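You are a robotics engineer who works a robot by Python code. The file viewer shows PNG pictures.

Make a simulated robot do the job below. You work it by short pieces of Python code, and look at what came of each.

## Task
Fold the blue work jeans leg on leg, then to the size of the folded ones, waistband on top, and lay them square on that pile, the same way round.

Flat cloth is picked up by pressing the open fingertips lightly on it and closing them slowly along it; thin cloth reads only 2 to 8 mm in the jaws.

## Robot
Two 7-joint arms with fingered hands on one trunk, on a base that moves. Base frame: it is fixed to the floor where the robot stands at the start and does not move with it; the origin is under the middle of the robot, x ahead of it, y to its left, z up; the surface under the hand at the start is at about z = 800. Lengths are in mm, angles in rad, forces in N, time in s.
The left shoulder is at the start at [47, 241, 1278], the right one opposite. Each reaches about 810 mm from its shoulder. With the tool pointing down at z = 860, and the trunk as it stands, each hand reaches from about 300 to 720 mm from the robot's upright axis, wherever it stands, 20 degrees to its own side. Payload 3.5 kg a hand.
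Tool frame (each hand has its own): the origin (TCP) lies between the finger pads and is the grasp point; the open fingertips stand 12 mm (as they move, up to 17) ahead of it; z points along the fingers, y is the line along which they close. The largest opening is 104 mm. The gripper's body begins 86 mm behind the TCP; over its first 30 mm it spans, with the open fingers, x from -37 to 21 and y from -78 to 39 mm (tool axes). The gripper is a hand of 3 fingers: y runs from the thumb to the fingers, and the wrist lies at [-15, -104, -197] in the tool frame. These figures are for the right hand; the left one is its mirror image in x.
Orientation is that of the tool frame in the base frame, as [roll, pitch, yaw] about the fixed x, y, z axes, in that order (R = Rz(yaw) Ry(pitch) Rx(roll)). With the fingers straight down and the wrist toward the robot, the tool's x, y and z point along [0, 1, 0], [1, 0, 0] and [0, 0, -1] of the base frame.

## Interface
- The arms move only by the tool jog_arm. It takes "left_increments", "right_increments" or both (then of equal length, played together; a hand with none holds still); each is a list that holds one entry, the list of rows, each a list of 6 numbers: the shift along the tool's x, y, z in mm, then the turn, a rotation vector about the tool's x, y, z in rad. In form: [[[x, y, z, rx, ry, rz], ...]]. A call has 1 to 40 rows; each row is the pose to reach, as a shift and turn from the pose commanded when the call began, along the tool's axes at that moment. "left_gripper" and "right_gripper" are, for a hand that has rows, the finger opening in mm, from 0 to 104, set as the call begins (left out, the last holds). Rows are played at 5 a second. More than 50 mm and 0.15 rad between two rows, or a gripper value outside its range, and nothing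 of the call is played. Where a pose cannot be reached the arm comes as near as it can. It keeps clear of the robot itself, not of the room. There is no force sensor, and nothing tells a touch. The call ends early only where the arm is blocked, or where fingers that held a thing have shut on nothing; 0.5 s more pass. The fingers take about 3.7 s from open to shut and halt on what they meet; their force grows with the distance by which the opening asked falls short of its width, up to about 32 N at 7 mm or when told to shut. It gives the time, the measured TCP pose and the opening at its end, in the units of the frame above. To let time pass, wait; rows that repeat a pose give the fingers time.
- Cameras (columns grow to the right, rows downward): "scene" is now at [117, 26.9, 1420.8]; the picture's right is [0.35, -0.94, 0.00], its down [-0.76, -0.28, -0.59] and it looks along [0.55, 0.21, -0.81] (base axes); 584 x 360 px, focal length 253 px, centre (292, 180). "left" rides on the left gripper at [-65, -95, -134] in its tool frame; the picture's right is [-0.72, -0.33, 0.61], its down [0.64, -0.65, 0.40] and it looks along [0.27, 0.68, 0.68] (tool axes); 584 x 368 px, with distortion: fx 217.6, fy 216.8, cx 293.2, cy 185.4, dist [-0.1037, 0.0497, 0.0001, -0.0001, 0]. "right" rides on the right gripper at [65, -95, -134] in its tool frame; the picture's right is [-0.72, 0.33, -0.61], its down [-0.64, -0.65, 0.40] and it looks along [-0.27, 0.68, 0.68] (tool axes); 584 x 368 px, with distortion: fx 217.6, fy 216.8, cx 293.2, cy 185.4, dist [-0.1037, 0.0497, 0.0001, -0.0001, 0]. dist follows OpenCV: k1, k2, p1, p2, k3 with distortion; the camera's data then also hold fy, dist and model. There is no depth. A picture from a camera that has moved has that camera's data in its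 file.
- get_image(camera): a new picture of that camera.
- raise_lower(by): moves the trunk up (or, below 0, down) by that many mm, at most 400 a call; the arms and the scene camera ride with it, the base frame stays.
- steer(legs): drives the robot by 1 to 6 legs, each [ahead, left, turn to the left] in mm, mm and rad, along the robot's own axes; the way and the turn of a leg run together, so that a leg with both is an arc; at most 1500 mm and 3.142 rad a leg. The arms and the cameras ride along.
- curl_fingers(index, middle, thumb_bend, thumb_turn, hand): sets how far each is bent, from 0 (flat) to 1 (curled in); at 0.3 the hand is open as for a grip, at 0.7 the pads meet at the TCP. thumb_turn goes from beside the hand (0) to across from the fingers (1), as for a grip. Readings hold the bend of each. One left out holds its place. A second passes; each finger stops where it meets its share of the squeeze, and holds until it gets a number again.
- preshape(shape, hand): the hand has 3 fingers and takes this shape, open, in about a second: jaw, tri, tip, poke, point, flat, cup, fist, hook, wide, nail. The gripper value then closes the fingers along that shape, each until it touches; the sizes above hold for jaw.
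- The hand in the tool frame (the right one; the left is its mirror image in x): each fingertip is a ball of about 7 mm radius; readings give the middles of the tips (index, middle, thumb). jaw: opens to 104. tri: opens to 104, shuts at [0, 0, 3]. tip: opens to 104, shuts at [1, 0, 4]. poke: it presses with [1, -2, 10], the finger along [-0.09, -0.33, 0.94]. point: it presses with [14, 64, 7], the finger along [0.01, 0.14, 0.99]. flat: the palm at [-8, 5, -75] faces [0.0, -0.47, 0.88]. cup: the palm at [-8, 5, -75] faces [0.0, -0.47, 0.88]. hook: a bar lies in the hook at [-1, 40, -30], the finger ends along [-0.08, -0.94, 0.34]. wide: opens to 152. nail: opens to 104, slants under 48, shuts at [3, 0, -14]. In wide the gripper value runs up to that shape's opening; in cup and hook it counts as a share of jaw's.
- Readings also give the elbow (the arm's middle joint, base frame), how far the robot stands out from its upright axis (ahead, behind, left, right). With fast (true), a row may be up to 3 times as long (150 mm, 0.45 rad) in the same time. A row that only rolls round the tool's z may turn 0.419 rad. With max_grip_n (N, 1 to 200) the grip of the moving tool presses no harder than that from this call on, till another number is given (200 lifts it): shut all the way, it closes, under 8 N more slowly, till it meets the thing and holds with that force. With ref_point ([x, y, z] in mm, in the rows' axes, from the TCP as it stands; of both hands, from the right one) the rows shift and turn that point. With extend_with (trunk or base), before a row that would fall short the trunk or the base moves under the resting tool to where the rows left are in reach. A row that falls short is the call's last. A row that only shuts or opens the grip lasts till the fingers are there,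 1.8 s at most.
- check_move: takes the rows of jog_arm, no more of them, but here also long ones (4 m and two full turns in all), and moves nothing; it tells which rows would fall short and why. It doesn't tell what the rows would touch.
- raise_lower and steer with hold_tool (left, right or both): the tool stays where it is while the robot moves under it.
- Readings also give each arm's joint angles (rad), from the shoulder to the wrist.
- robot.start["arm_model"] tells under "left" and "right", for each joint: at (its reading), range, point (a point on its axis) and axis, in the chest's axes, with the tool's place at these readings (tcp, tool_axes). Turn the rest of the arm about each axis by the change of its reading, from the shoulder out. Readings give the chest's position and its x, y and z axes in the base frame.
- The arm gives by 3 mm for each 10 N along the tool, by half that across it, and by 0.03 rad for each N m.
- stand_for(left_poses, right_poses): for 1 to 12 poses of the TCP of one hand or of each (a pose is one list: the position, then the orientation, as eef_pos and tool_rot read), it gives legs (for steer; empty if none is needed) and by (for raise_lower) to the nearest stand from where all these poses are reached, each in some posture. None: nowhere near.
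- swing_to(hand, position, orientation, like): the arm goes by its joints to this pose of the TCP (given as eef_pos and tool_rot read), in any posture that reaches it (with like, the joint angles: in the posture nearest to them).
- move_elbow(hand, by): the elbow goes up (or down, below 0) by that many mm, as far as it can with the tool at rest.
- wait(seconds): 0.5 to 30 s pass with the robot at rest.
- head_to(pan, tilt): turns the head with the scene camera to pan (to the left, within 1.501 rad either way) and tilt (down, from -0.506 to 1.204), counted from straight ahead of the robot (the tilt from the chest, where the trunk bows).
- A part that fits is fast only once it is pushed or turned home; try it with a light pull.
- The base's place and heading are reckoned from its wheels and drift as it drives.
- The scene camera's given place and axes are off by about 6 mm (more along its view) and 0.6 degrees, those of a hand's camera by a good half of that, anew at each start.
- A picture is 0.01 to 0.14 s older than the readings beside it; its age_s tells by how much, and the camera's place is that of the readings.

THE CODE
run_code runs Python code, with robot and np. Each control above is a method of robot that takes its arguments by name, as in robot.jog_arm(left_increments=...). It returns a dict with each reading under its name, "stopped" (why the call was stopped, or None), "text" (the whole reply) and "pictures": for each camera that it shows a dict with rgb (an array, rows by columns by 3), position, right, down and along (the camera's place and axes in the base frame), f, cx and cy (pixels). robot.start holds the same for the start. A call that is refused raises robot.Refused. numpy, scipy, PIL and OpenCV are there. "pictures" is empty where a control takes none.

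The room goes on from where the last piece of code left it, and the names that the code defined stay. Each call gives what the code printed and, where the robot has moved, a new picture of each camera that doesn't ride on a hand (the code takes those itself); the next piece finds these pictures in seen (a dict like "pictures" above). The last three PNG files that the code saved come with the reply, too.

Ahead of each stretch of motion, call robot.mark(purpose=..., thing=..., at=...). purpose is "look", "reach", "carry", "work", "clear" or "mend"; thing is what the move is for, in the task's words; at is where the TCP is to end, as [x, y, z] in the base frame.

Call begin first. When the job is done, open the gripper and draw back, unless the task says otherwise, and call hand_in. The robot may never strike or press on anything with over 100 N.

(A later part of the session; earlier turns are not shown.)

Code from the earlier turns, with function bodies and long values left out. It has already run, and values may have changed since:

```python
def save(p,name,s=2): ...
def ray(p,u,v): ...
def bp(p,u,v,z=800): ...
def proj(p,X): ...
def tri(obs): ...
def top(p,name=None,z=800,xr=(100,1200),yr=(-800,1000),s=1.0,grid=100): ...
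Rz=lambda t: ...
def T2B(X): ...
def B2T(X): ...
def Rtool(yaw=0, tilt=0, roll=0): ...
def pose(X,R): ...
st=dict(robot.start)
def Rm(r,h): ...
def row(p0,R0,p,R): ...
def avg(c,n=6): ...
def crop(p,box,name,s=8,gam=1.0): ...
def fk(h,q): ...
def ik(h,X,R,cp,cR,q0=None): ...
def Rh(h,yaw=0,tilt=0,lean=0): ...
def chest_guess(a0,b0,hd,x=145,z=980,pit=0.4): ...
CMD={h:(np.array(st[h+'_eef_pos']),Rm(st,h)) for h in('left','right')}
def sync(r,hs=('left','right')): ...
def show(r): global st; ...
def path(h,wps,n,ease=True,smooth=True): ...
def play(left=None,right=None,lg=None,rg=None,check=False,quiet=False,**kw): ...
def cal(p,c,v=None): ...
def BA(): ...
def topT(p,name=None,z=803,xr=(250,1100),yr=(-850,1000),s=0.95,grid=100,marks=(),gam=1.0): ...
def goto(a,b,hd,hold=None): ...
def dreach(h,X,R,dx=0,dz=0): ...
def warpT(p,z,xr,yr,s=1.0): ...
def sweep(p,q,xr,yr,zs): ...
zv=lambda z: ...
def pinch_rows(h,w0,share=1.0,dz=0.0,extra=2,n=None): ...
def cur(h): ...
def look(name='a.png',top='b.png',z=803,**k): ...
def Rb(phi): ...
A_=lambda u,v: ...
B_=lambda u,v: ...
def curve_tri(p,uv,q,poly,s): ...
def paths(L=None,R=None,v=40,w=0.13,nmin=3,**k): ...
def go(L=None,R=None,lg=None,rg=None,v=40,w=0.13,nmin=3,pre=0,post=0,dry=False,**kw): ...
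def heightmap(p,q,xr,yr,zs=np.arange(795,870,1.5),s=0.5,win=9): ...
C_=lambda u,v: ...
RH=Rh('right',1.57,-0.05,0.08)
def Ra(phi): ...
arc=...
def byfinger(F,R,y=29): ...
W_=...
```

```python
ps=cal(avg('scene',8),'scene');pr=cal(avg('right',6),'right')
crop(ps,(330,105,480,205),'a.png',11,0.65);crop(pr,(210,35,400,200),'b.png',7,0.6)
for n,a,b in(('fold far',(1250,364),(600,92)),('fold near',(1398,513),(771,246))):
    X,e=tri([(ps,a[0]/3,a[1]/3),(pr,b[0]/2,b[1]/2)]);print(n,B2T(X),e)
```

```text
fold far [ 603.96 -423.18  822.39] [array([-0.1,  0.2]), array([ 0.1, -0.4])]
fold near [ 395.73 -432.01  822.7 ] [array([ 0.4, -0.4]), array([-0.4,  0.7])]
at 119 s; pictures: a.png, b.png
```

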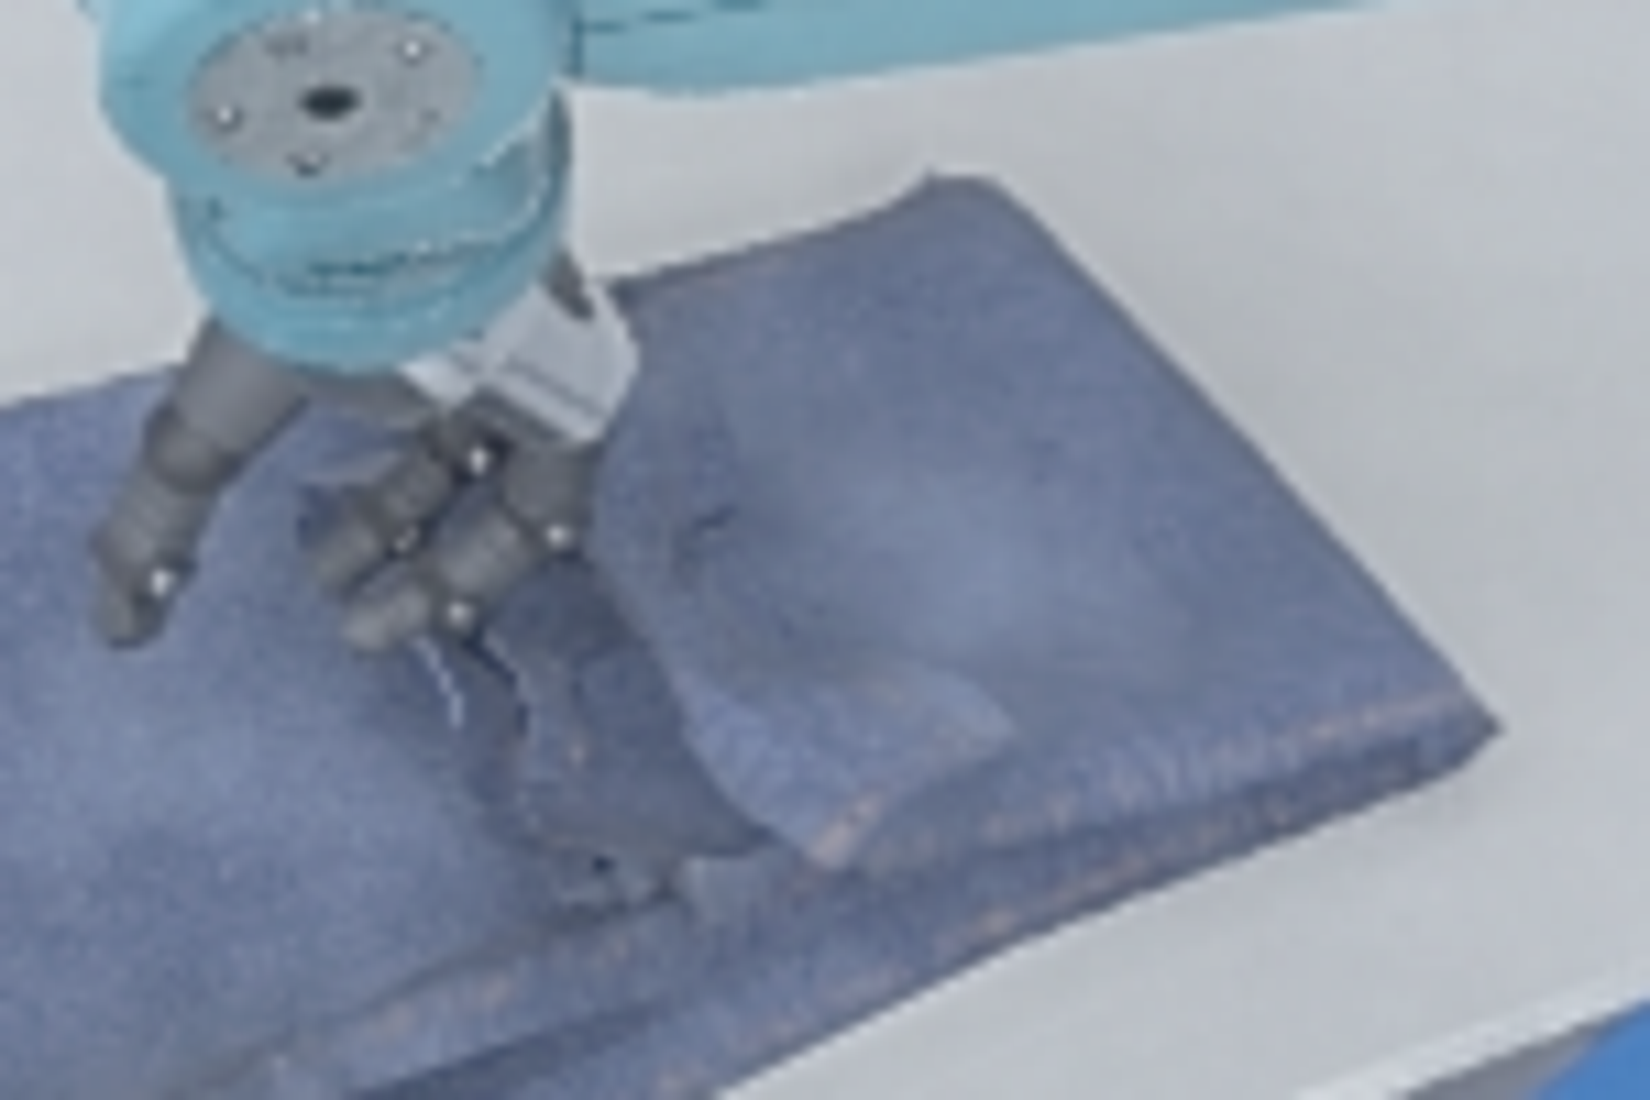

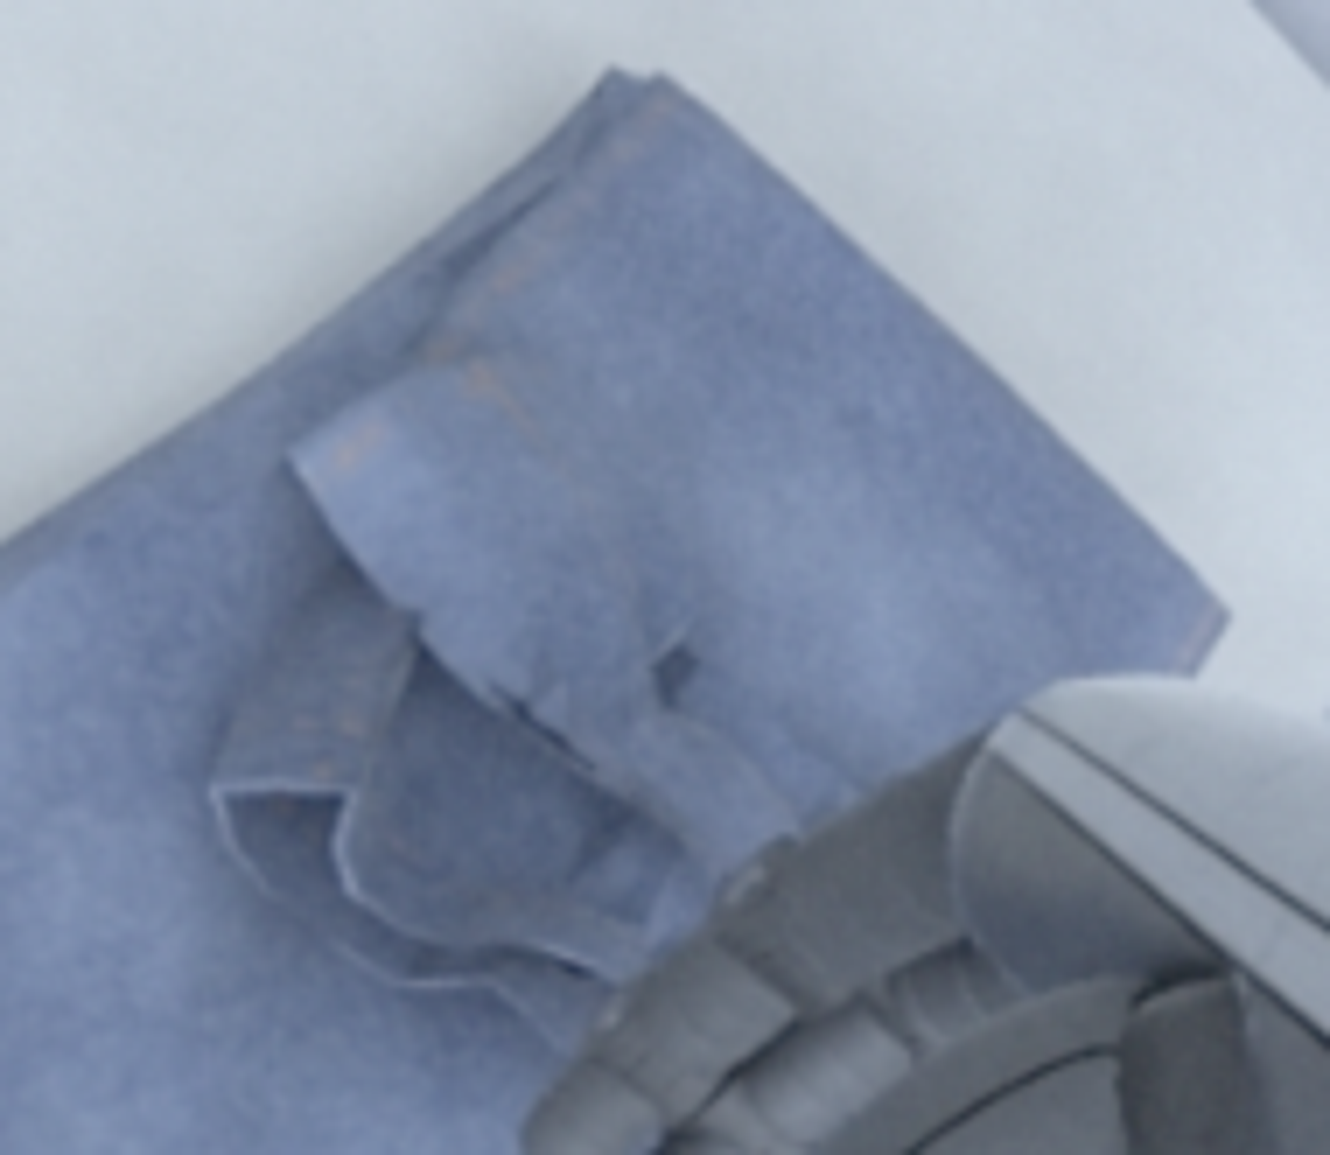

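```python
s_=lambda u,v:(330+u/11,105+v/11);r_=lambda u,v:(210+u/7,35+v/7)
X,e=tri([(ps,*s_(715,520)),(pr,*r_(675,672))]);print(B2T(X),e)
X,e=tri([(ps,*s_(300,487)),(pr,*r_(215,792))]);print(B2T(X),e)
def curve_tri2(p,uv,q,poly):
    return curve_tri(p,uv,q,poly,1)
print('crease',[curve_tri2(ps,s_(*uv),pr,[r_(*k) for k in((290,455),(420,630),(600,775),(720,870))]) for uv in((598,490),(605,570))])
print('hem2',[curve_tri2(ps,s_(*uv),pr,[r_(*k) for k in((335,850),(420,940),(520,950),(620,980))]) for uv in((480,640),)])
for z in(825,840): print(z,[B2T(bp(ps,*s_(*uv),z)).round() for uv in((1015,730),(835,865),(900,660),(690,700))],[B2T(bp(pr,*r_(*uv),z)).round() for uv in((465,365),(290,455),(620,530),(660,715),(790,820),(600,775))])
```

```text
[ 511.69 -279.54  830.01] [array([-0.6,  0.5]), array([ 0.8, -1.2])]
[ 562.81 -192.65  825.05] [array([ 0.4, -0.2]), array([-0.7,  0.7])]
crease [(np.float64(7.8), array([ 555., -286.,  795.])), (np.float64(0.3), array([ 530., -273.,  795.]))]
hem2 [(np.float64(0.0), array([ 502., -209.,  826.]))]
825 [array([ 433., -317.,  825.]), array([ 414., -252.,  825.]), array([ 461., -303.,  825.]), array([ 468., -248.,  825.])] [array([ 582., -308.,  825.]), array([ 593., -260.,  825.]), array([ 537., -301.,  825.]), array([ 508., -270.,  825.]), array([ 474., -272.,  825.]), array([ 511., -249.,  825.])]
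840 [array([ 426., -304.,  840.]), array([ 407., -241.,  840.]), array([ 453., -291.,  840.]), array([ 460., -237.,  840.])] [array([ 580., -292.,  840.]), array([ 590., -247.,  840.]), array([ 538., -286.,  840.]), array([ 511., -257.,  840.]), array([ 479., -258.,  840.]), array([ 513., -237.,  840.])]
at 119 s; pictures: none, as the robot has not moved
```

```python
robot.mark(purpose='mend',thing='turned-back hem of the blue work jeans',at=[float(v) for v in T2B([503,-180,833])])
RC=Rh('right',0,-0.01,0.1)
r=go(None,[([497,-270,900],Rh('right',0.5,-0.05,0.1)),([503,-332,870],RC),([503,-332,833],RC)],rg=104,v=25,w=0.14)
r=go(None,[([503,-185,833],RC),([503,-160,850],RC),([505,-100,895],Rh('right',-0.2,0,0.05))],v=18)
p=look();save(avg('right',3),'c.png')
```

```text
t 123.0 stopped None
  left T [ 437.2  649.  1000.5] d_cmd [ 0.1 -0.   0. ] rot err 0.002 w 68.2 elbowT [  94.  694. 1341.] q [0.361, 2.012, -0.703, 2.082, 1.395, -0.408, 0.553]
  right T [ 502.9 -332.   832.4] d_cmd [-0.1 -0.  -0.6] rot err 0.002 w 102.7 elbowT [ 179. -360. 1200.] q [1.524, 1.379, -2.086, 1.482, 1.676, -0.258, 0.072]
  baseT [ 44.12 170.36] hd -0.001 trunk [-324.0, 431.0] chestT [  80.46  171.99 1229.  ] pitch 0.110 out [540.0, 240.0, 590.0, 600.0]
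t 127.3 stopped None
  left T [ 437.1  649.  1000.5] d_cmd [0. 0. 0.] rot err 0.000 w 68.2 elbowT [  94.  694. 1341.] q [0.36, 2.011, -0.703, 2.082, 1.393, -0.408, 0.555]
  right T [505.  -99.7 894.9] d_cmd [-0.   0.3 -0.1] rot err 0.006 w 102.7 elbowT [ 234. -339. 1195.] q [1.497, 1.192, -1.847, 2.073, 0.716, -0.768, 1.08]
  baseT [ 44.12 170.36] hd -0.001 trunk [-324.0, 431.0] chestT [  80.35  171.91 1229.4 ] pitch 0.110 out [540.0, 240.0, 590.0, 580.0]
at 127 s; pictures: scene, a.png, b.png, c.png
```

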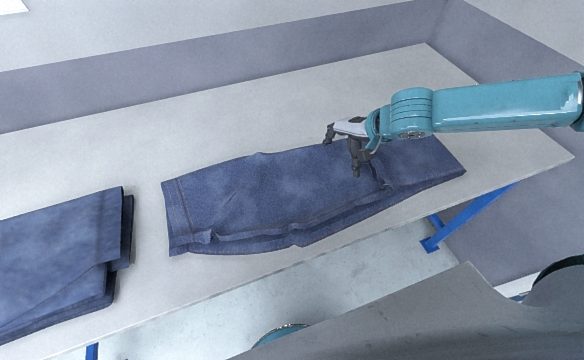

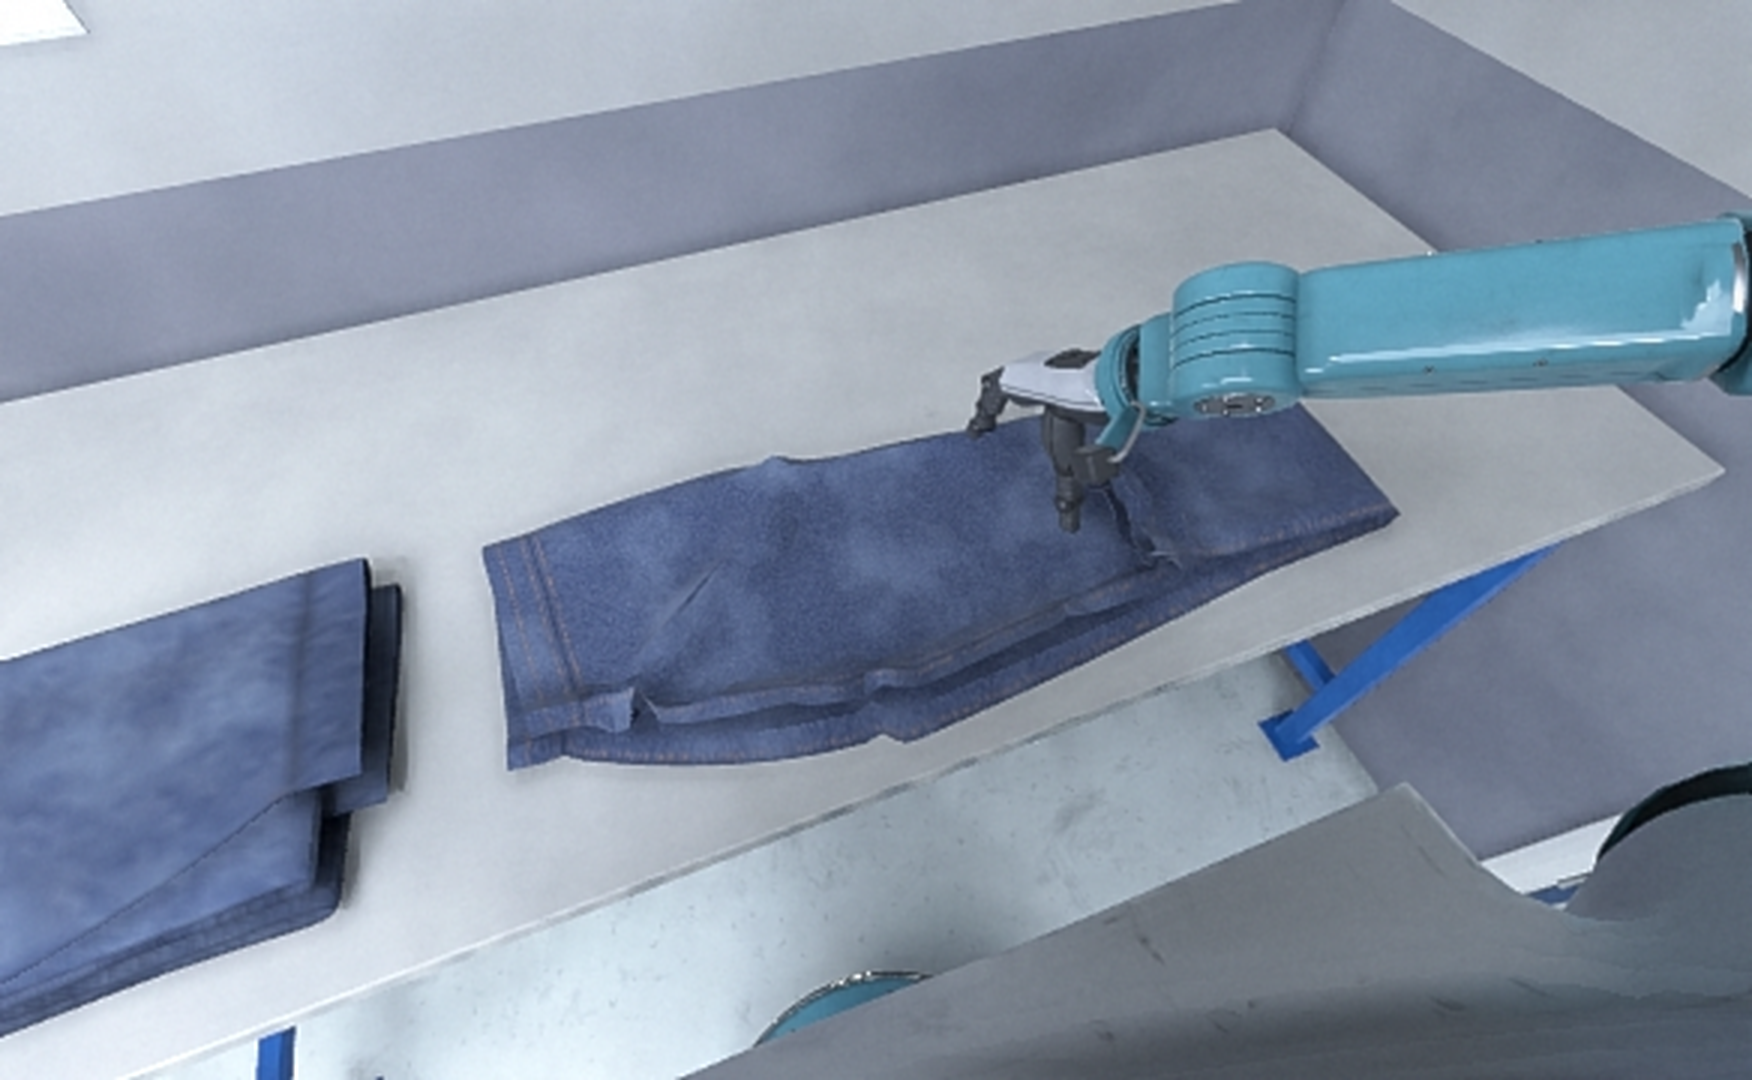

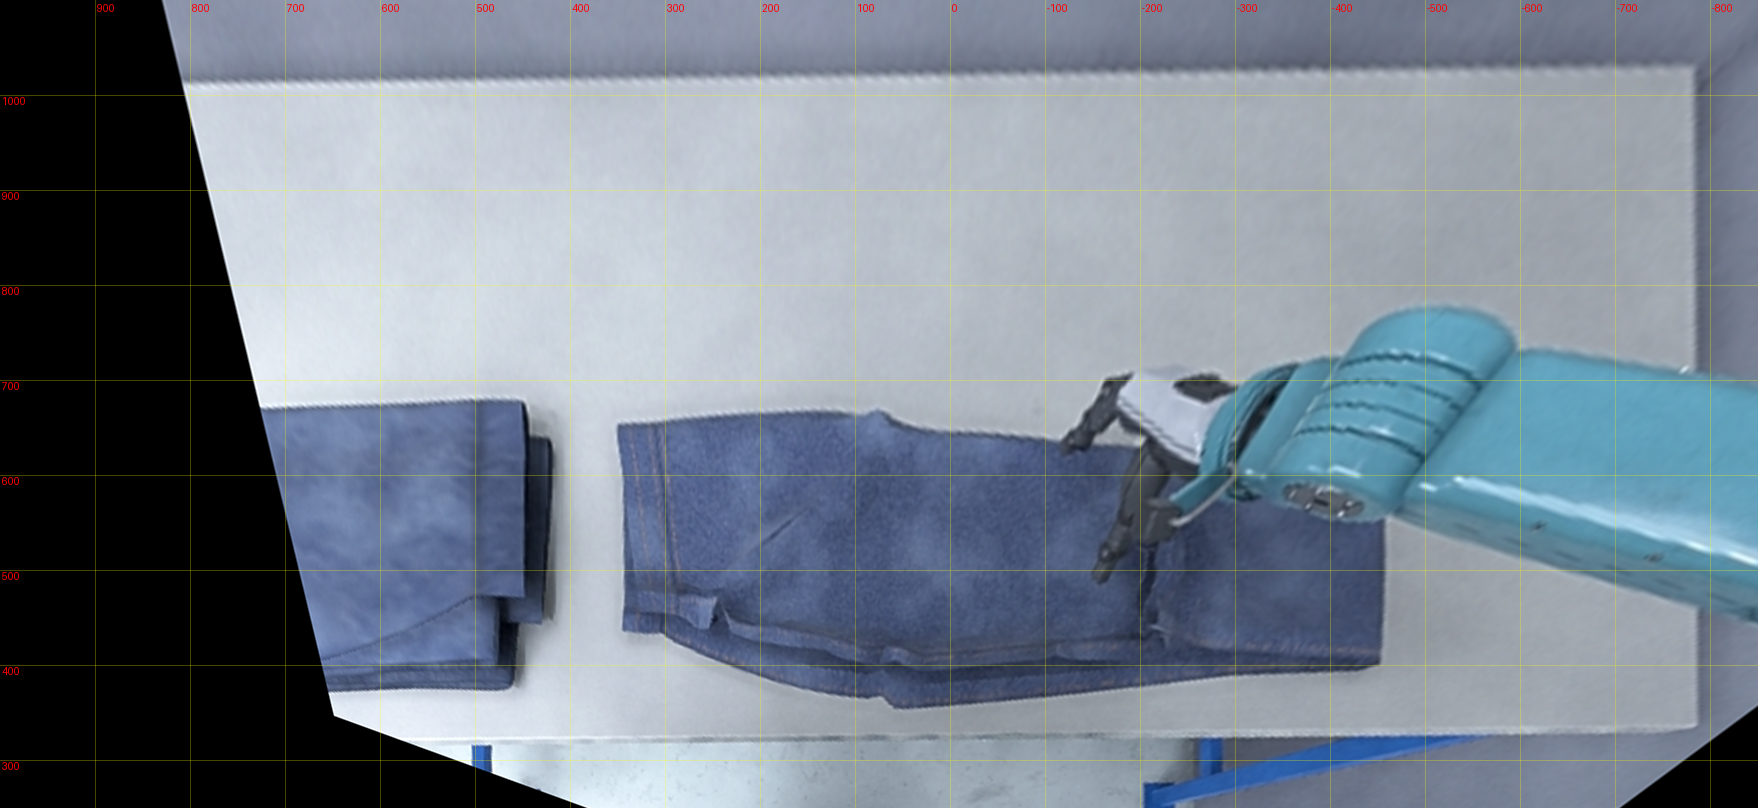

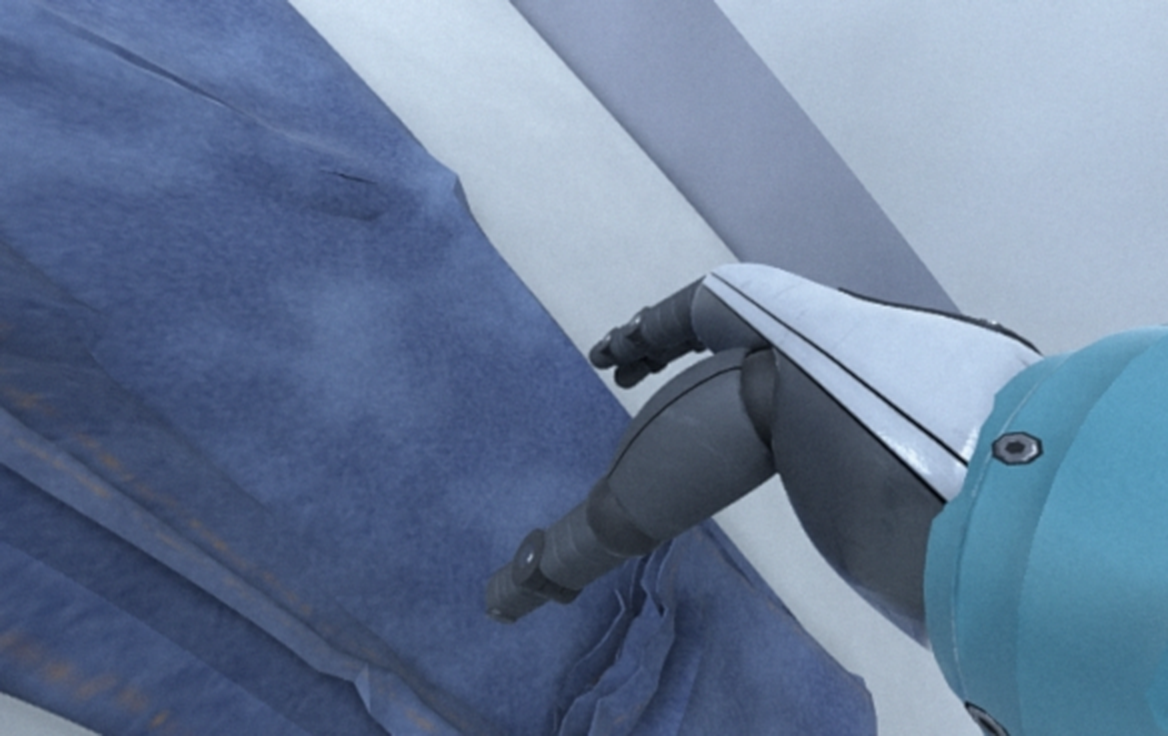

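```python
RW=Rh('right',-1.57,-0.05,-0.08)
robot.mark(purpose='reach',thing='waistband of the blue work jeans',at=[float(v) for v in T2B([535,308,814])])
r=go(None,[([525,150,915],Rh('right',-1.1,-0.03,-0.05)),([535,304,868],RW)],rg=66,v=42,w=0.14)
pr=cal(avg('right',4),'right');save(pr,'a.png');topT(pr,'b.png',z=805,xr=(380,700),yr=(150,470),s=3,grid=50);
```

```text
t 130.8 stopped None
  left T [ 437.2  649.  1000.3] d_cmd [ 0.1 -0.  -0.2] rot err 0.002 w 68.2 elbowT [  94.  694. 1341.] q [0.358, 2.007, -0.703, 2.082, 1.388, -0.408, 0.557]
  right T [533.8 304.  868.6] d_cmd [-1.2 -0.   0.6] rot err 0.005 w 65.3 elbowT [ 386.  -19. 1144.] q [1.41, -0.072, -1.717, 0.993, 1.691, -0.766, -0.644]
  baseT [ 44.12 170.36] hd -0.001 trunk [-324.0, 431.0] chestT [  80.15  171.95 1230.3 ] pitch 0.109 out [540.0, 240.0, 590.0, 300.0]
at 131 s; pictures: scene, a.png, b.png
```

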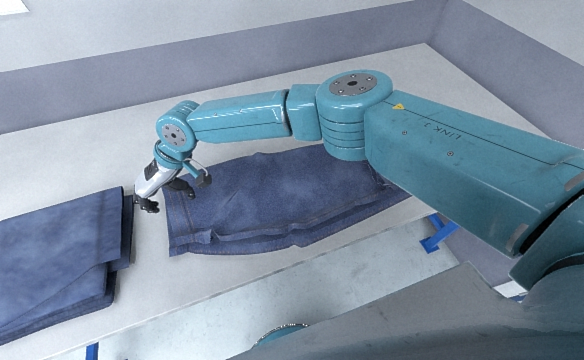

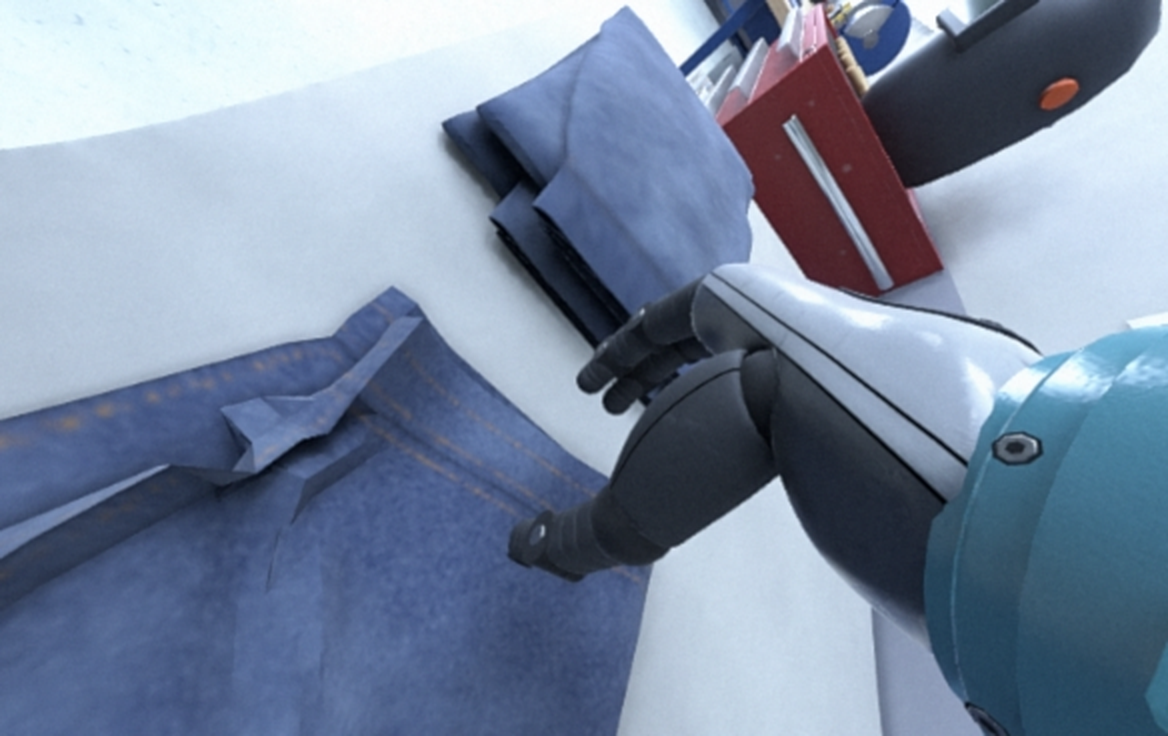

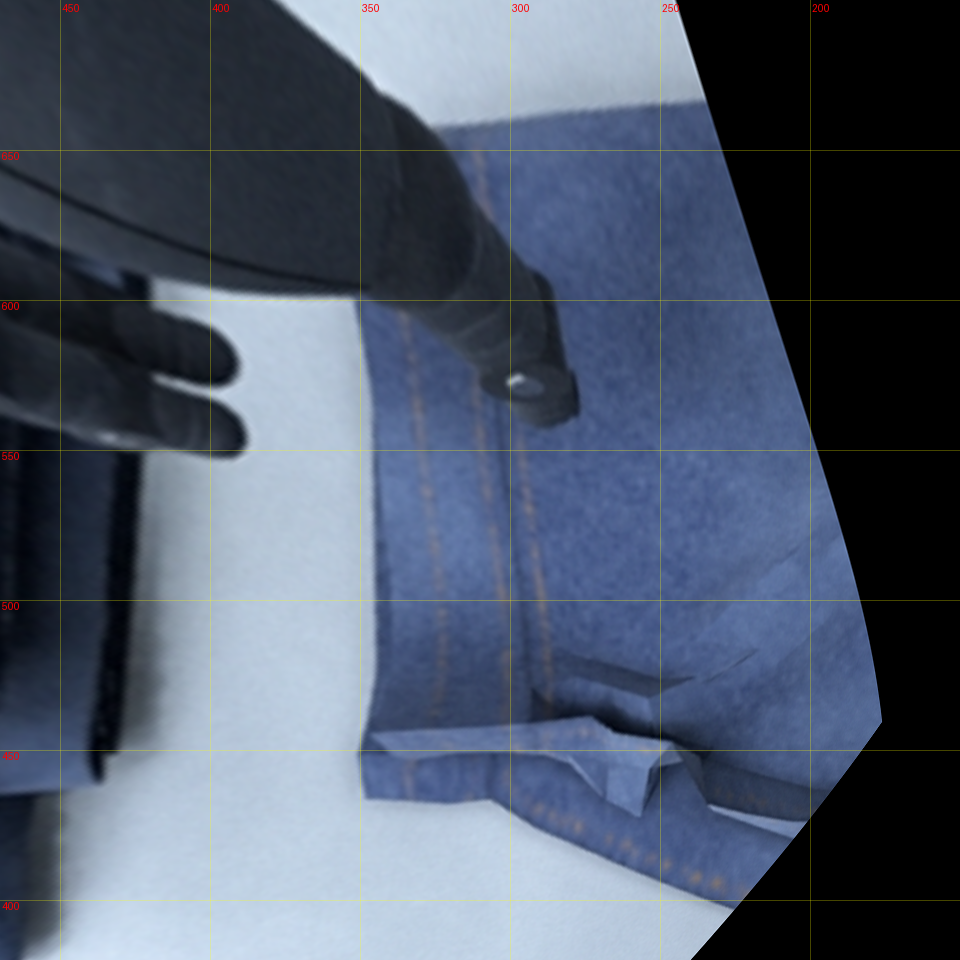

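```python
def scoop(h,yaw,lean,thumb_ab,zt,zf,w0,wend=6,drift=8,tmax=0.35,extra=3):
    """poses that keep the thumb tip at height zt and the finger tips at zf while the jaw shuts"""
    n=int(np.ceil((w0-wend)/28*5));out=[]
    u=B2T(Rh(h,yaw,0,0)[:,1])
    for i in range(n+1):
        w=w0+(wend-w0)*i/n;d=w+14
        t=np.clip(np.arcsin(np.clip((zf-zt+0.8)/d,-1,1)),-tmax,tmax)
        R=Rh(h,yaw,t,lean)
        th=np.r_[thumb_ab,zt]+u*drift*i/n
        out.append((T2B(th)-R@np.array([0,-d/2,3.]),R))
    return out[0],out[1:]+[out[-1]]*extra
s0,sr=scoop('right',-1.57,-0.06,[535,275],813.0,803.5,66)
print(B2T(s0[0]),B2T(sr[-1][0]))
r=go(None,[(B2T(s0[0])+[0,0,22],s0[1]),(B2T(s0[0]),s0[1])],v=16)
print(r['right_fingertips']);save(avg('right',3),'a.png')
```

```text
[534.85 315.09 811.63] [534.83 293.42 812.38]
t 132.3 stopped None
  left T [ 436.9  648.9 1000.7] d_cmd [-0.2 -0.2  0.2] rot err 0.000 w 68.2 elbowT [  94.  694. 1341.] q [0.36, 2.009, -0.703, 2.082, 1.391, -0.408, 0.555]
  right T [533.9 316.3 815.8] d_cmd [-0.9  1.2  4.2] rot err 0.014 w 64.7 elbowT [ 360.   34. 1111.] q [1.265, -0.253, -1.635, 0.63, 1.672, -0.829, -0.852]
  baseT [ 44.12 170.36] hd -0.001 trunk [-324.0, 431.0] chestT [  79.9   171.69 1229.6 ] pitch 0.109 out [550.0, 240.0, 590.0, 300.0]
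[[6.1, 38.2, 3.4], [-11.1, 40.2, 3.9], [0.0, -40.8, 3.7]]
at 132 s; pictures: scene, a.png
```

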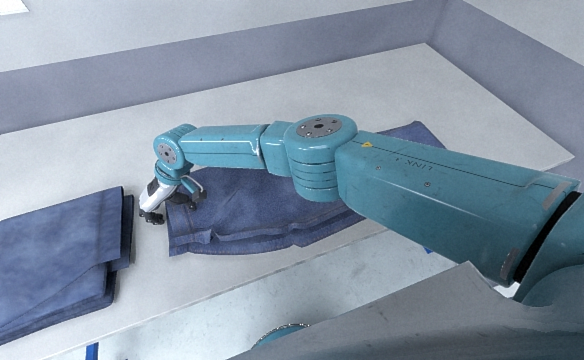

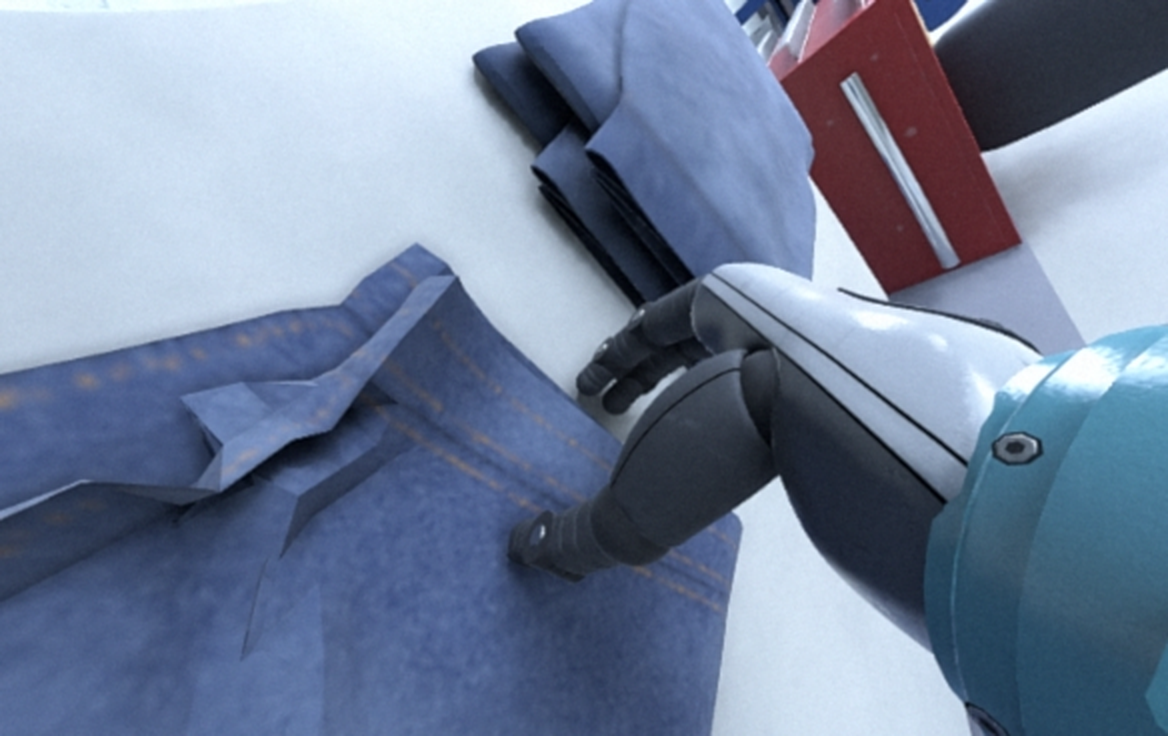

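```python
s0,sr=scoop('right',-1.57,-0.06,[535,275],812.8,806.3,66,tmax=0.25)
robot.mark(purpose='work',thing='waistband of the blue work jeans',at=[float(v) for v in T2B([535,-364,865])])
r=play(None,sr,rg=0)
print(r['right_fingertips']);save(avg('right',3),'a.png')
RW=CMD['right'][1];c0=cur('right')
r=go(None,[(c0+[0,-25,50],RW),(c0+[0,-65,100],Ra(0.25)@RW)],v=22)
print(r['right_fingertips'],B2T(CMD['right'][1][:,2]));save(avg('right',3),'b.png');p=look('c.png',None)
```

```text
t 135.7 stopped None
  left T [ 436.9  649.  1000.7] d_cmd [-0.2 -0.1  0.2] rot err 0.000 w 68.2 elbowT [  94.  694. 1341.] q [0.36, 2.011, -0.703, 2.082, 1.393, -0.408, 0.555]
  right T [533.8 293.8 815.1] d_cmd [-1.   0.4  1.9] rot err 0.008 w 0.2 elbowT [ 361.   42. 1120.] q [1.304, -0.279, -1.698, 0.618, 1.609, -0.923, -0.761]
  baseT [ 44.12 170.36] hd -0.001 trunk [-324.0, 431.0] chestT [  79.93  171.89 1229.5 ] pitch 0.109 out [550.0, 240.0, 590.0, 310.0]
[[6.4, 4.6, 3.4], [-11.8, 3.6, 4.8], [-1.0, -14.9, 2.8]]
t 137.9 stopped None
  left T [ 437.1  649.1 1000.5] d_cmd [0.  0.1 0. ] rot err 0.002 w 68.2 elbowT [  94.  694. 1341.] q [0.36, 2.011, -0.703, 2.082, 1.393, -0.407, 0.555]
  right T [534.6 228.3 914.1] d_cmd [-0.2 -0.1  0.9] rot err 0.005 w 0.0 elbowT [ 389. -112. 1147.] q [1.408, 0.237, -1.55, 1.333, 1.623, -0.874, -0.609]
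  baseT [ 44.12 170.36] hd -0.001 trunk [-324.0, 431.0] chestT [  80.36  172.01 1229.5 ] pitch 0.110 out [550.0, 240.0, 590.0, 340.0]
[[6.0, 3.7, 5.4], [-11.4, 3.7, 4.7], [0.0, -14.3, 3.0]] [ 0.06 -0.   -1.  ]
at 139 s; pictures: scene, a.png, b.png, c.png
```

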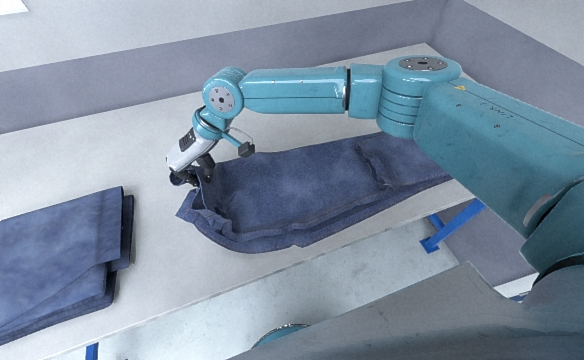

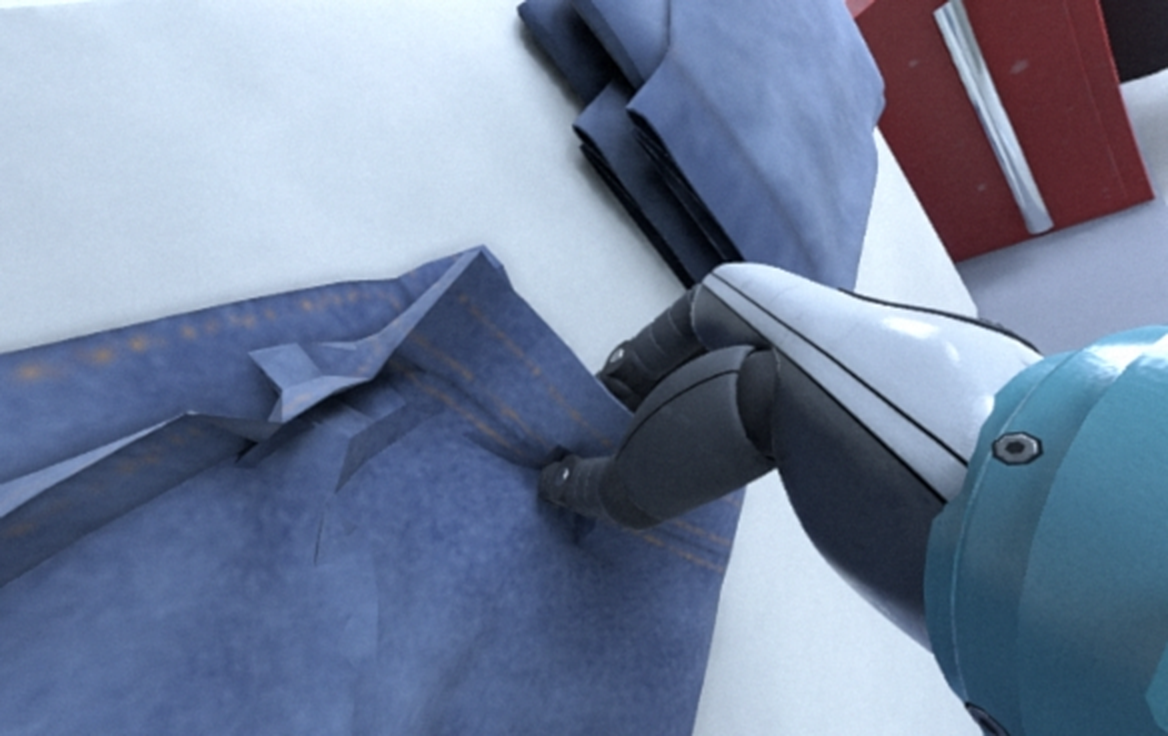

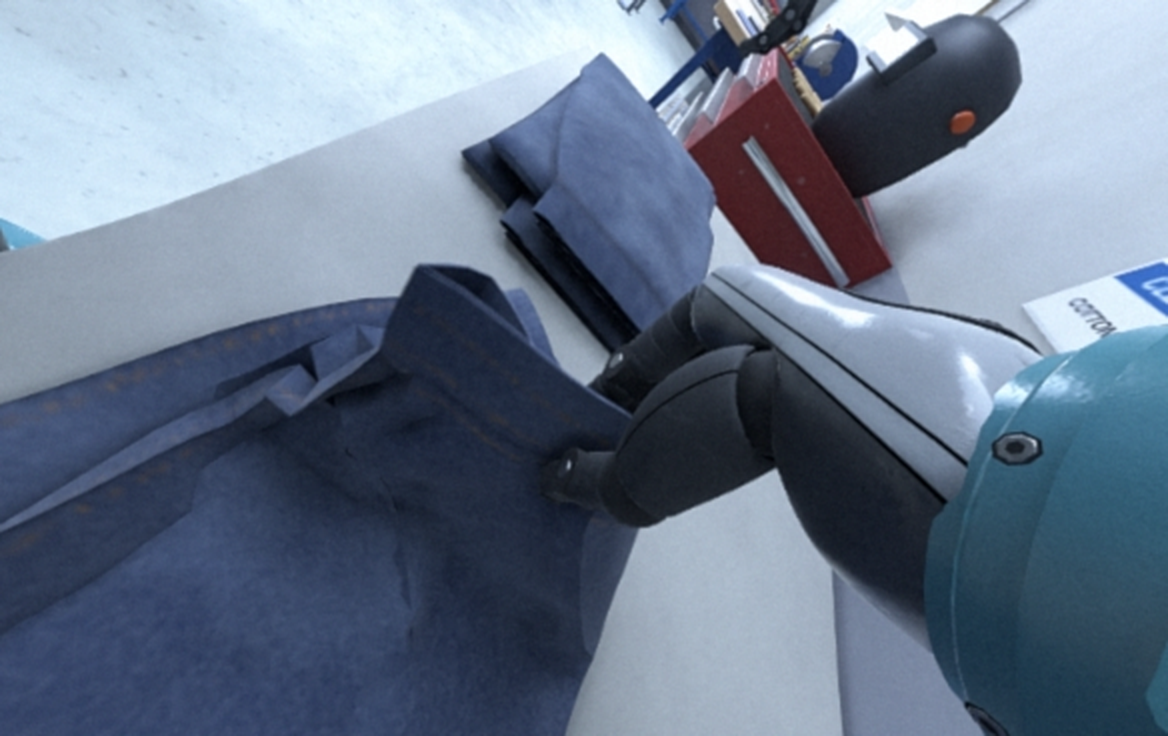

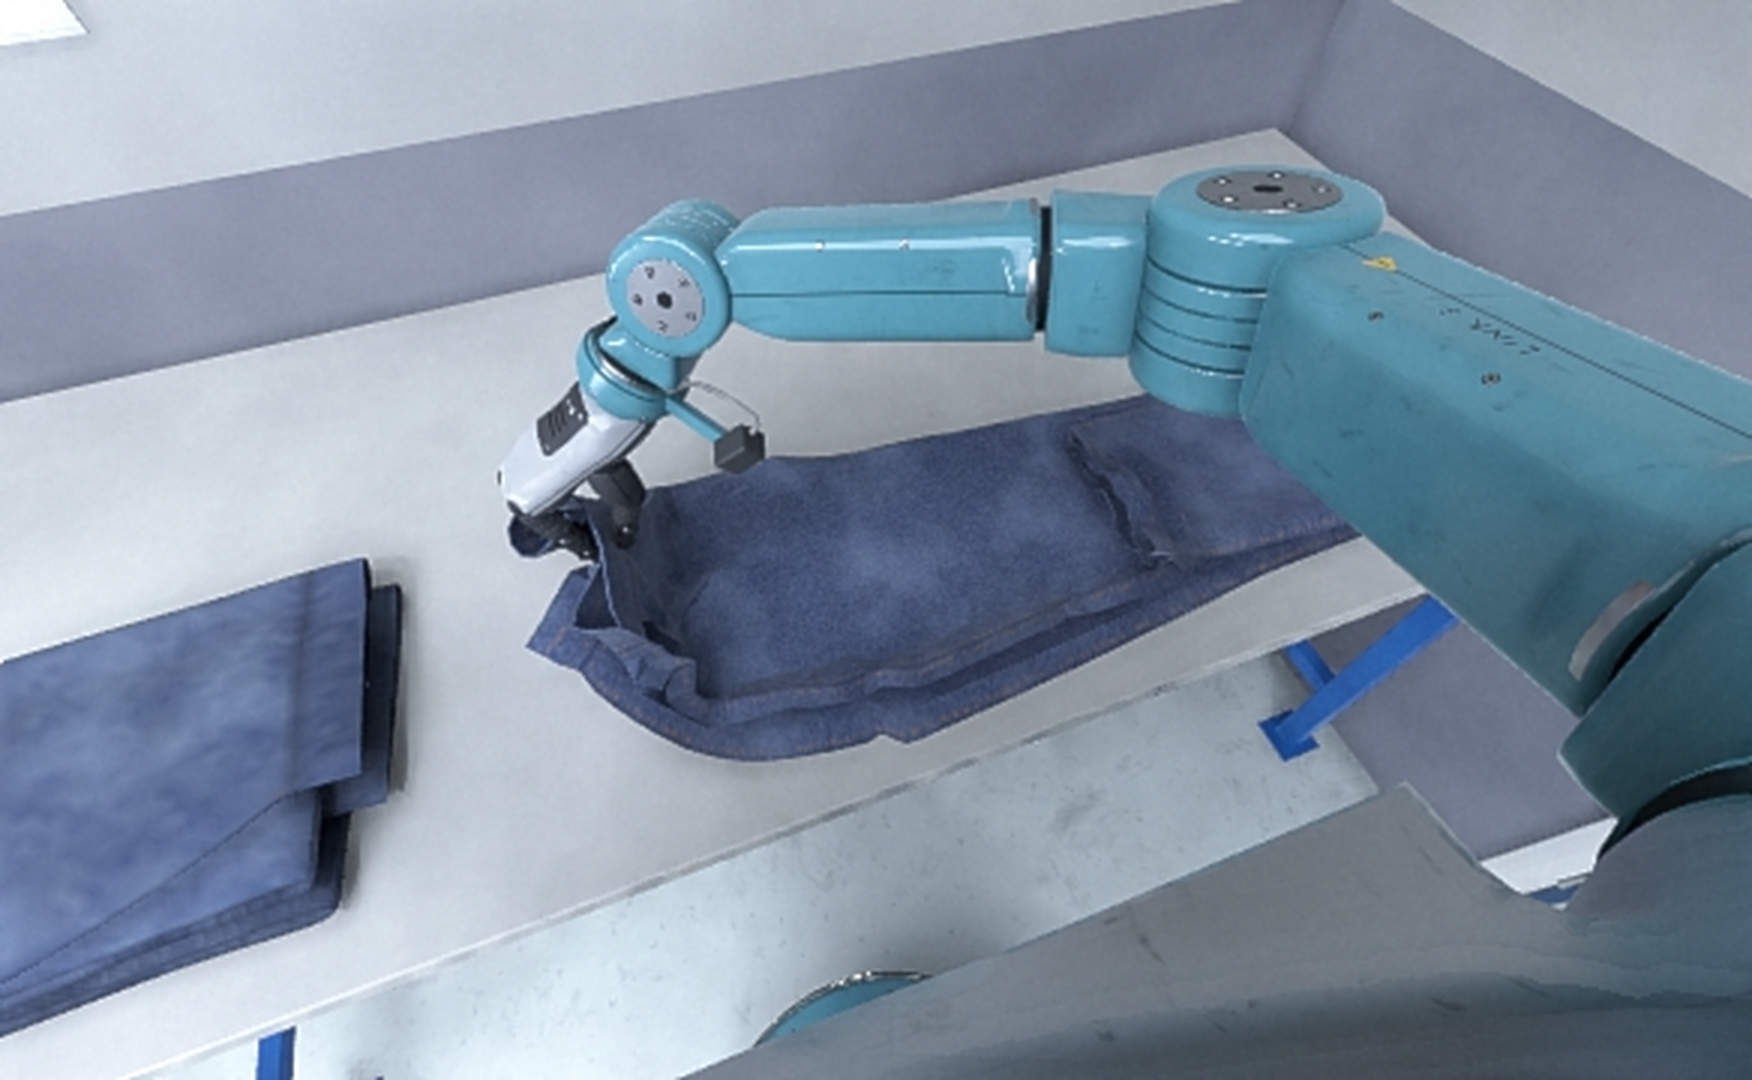

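```python
crop(avg('scene',8),(150,135,270,260),'a.png',10,0.6);save(avg('left',3),'b.png')
```

```text
at 139 s; pictures: a.png, b.png
```

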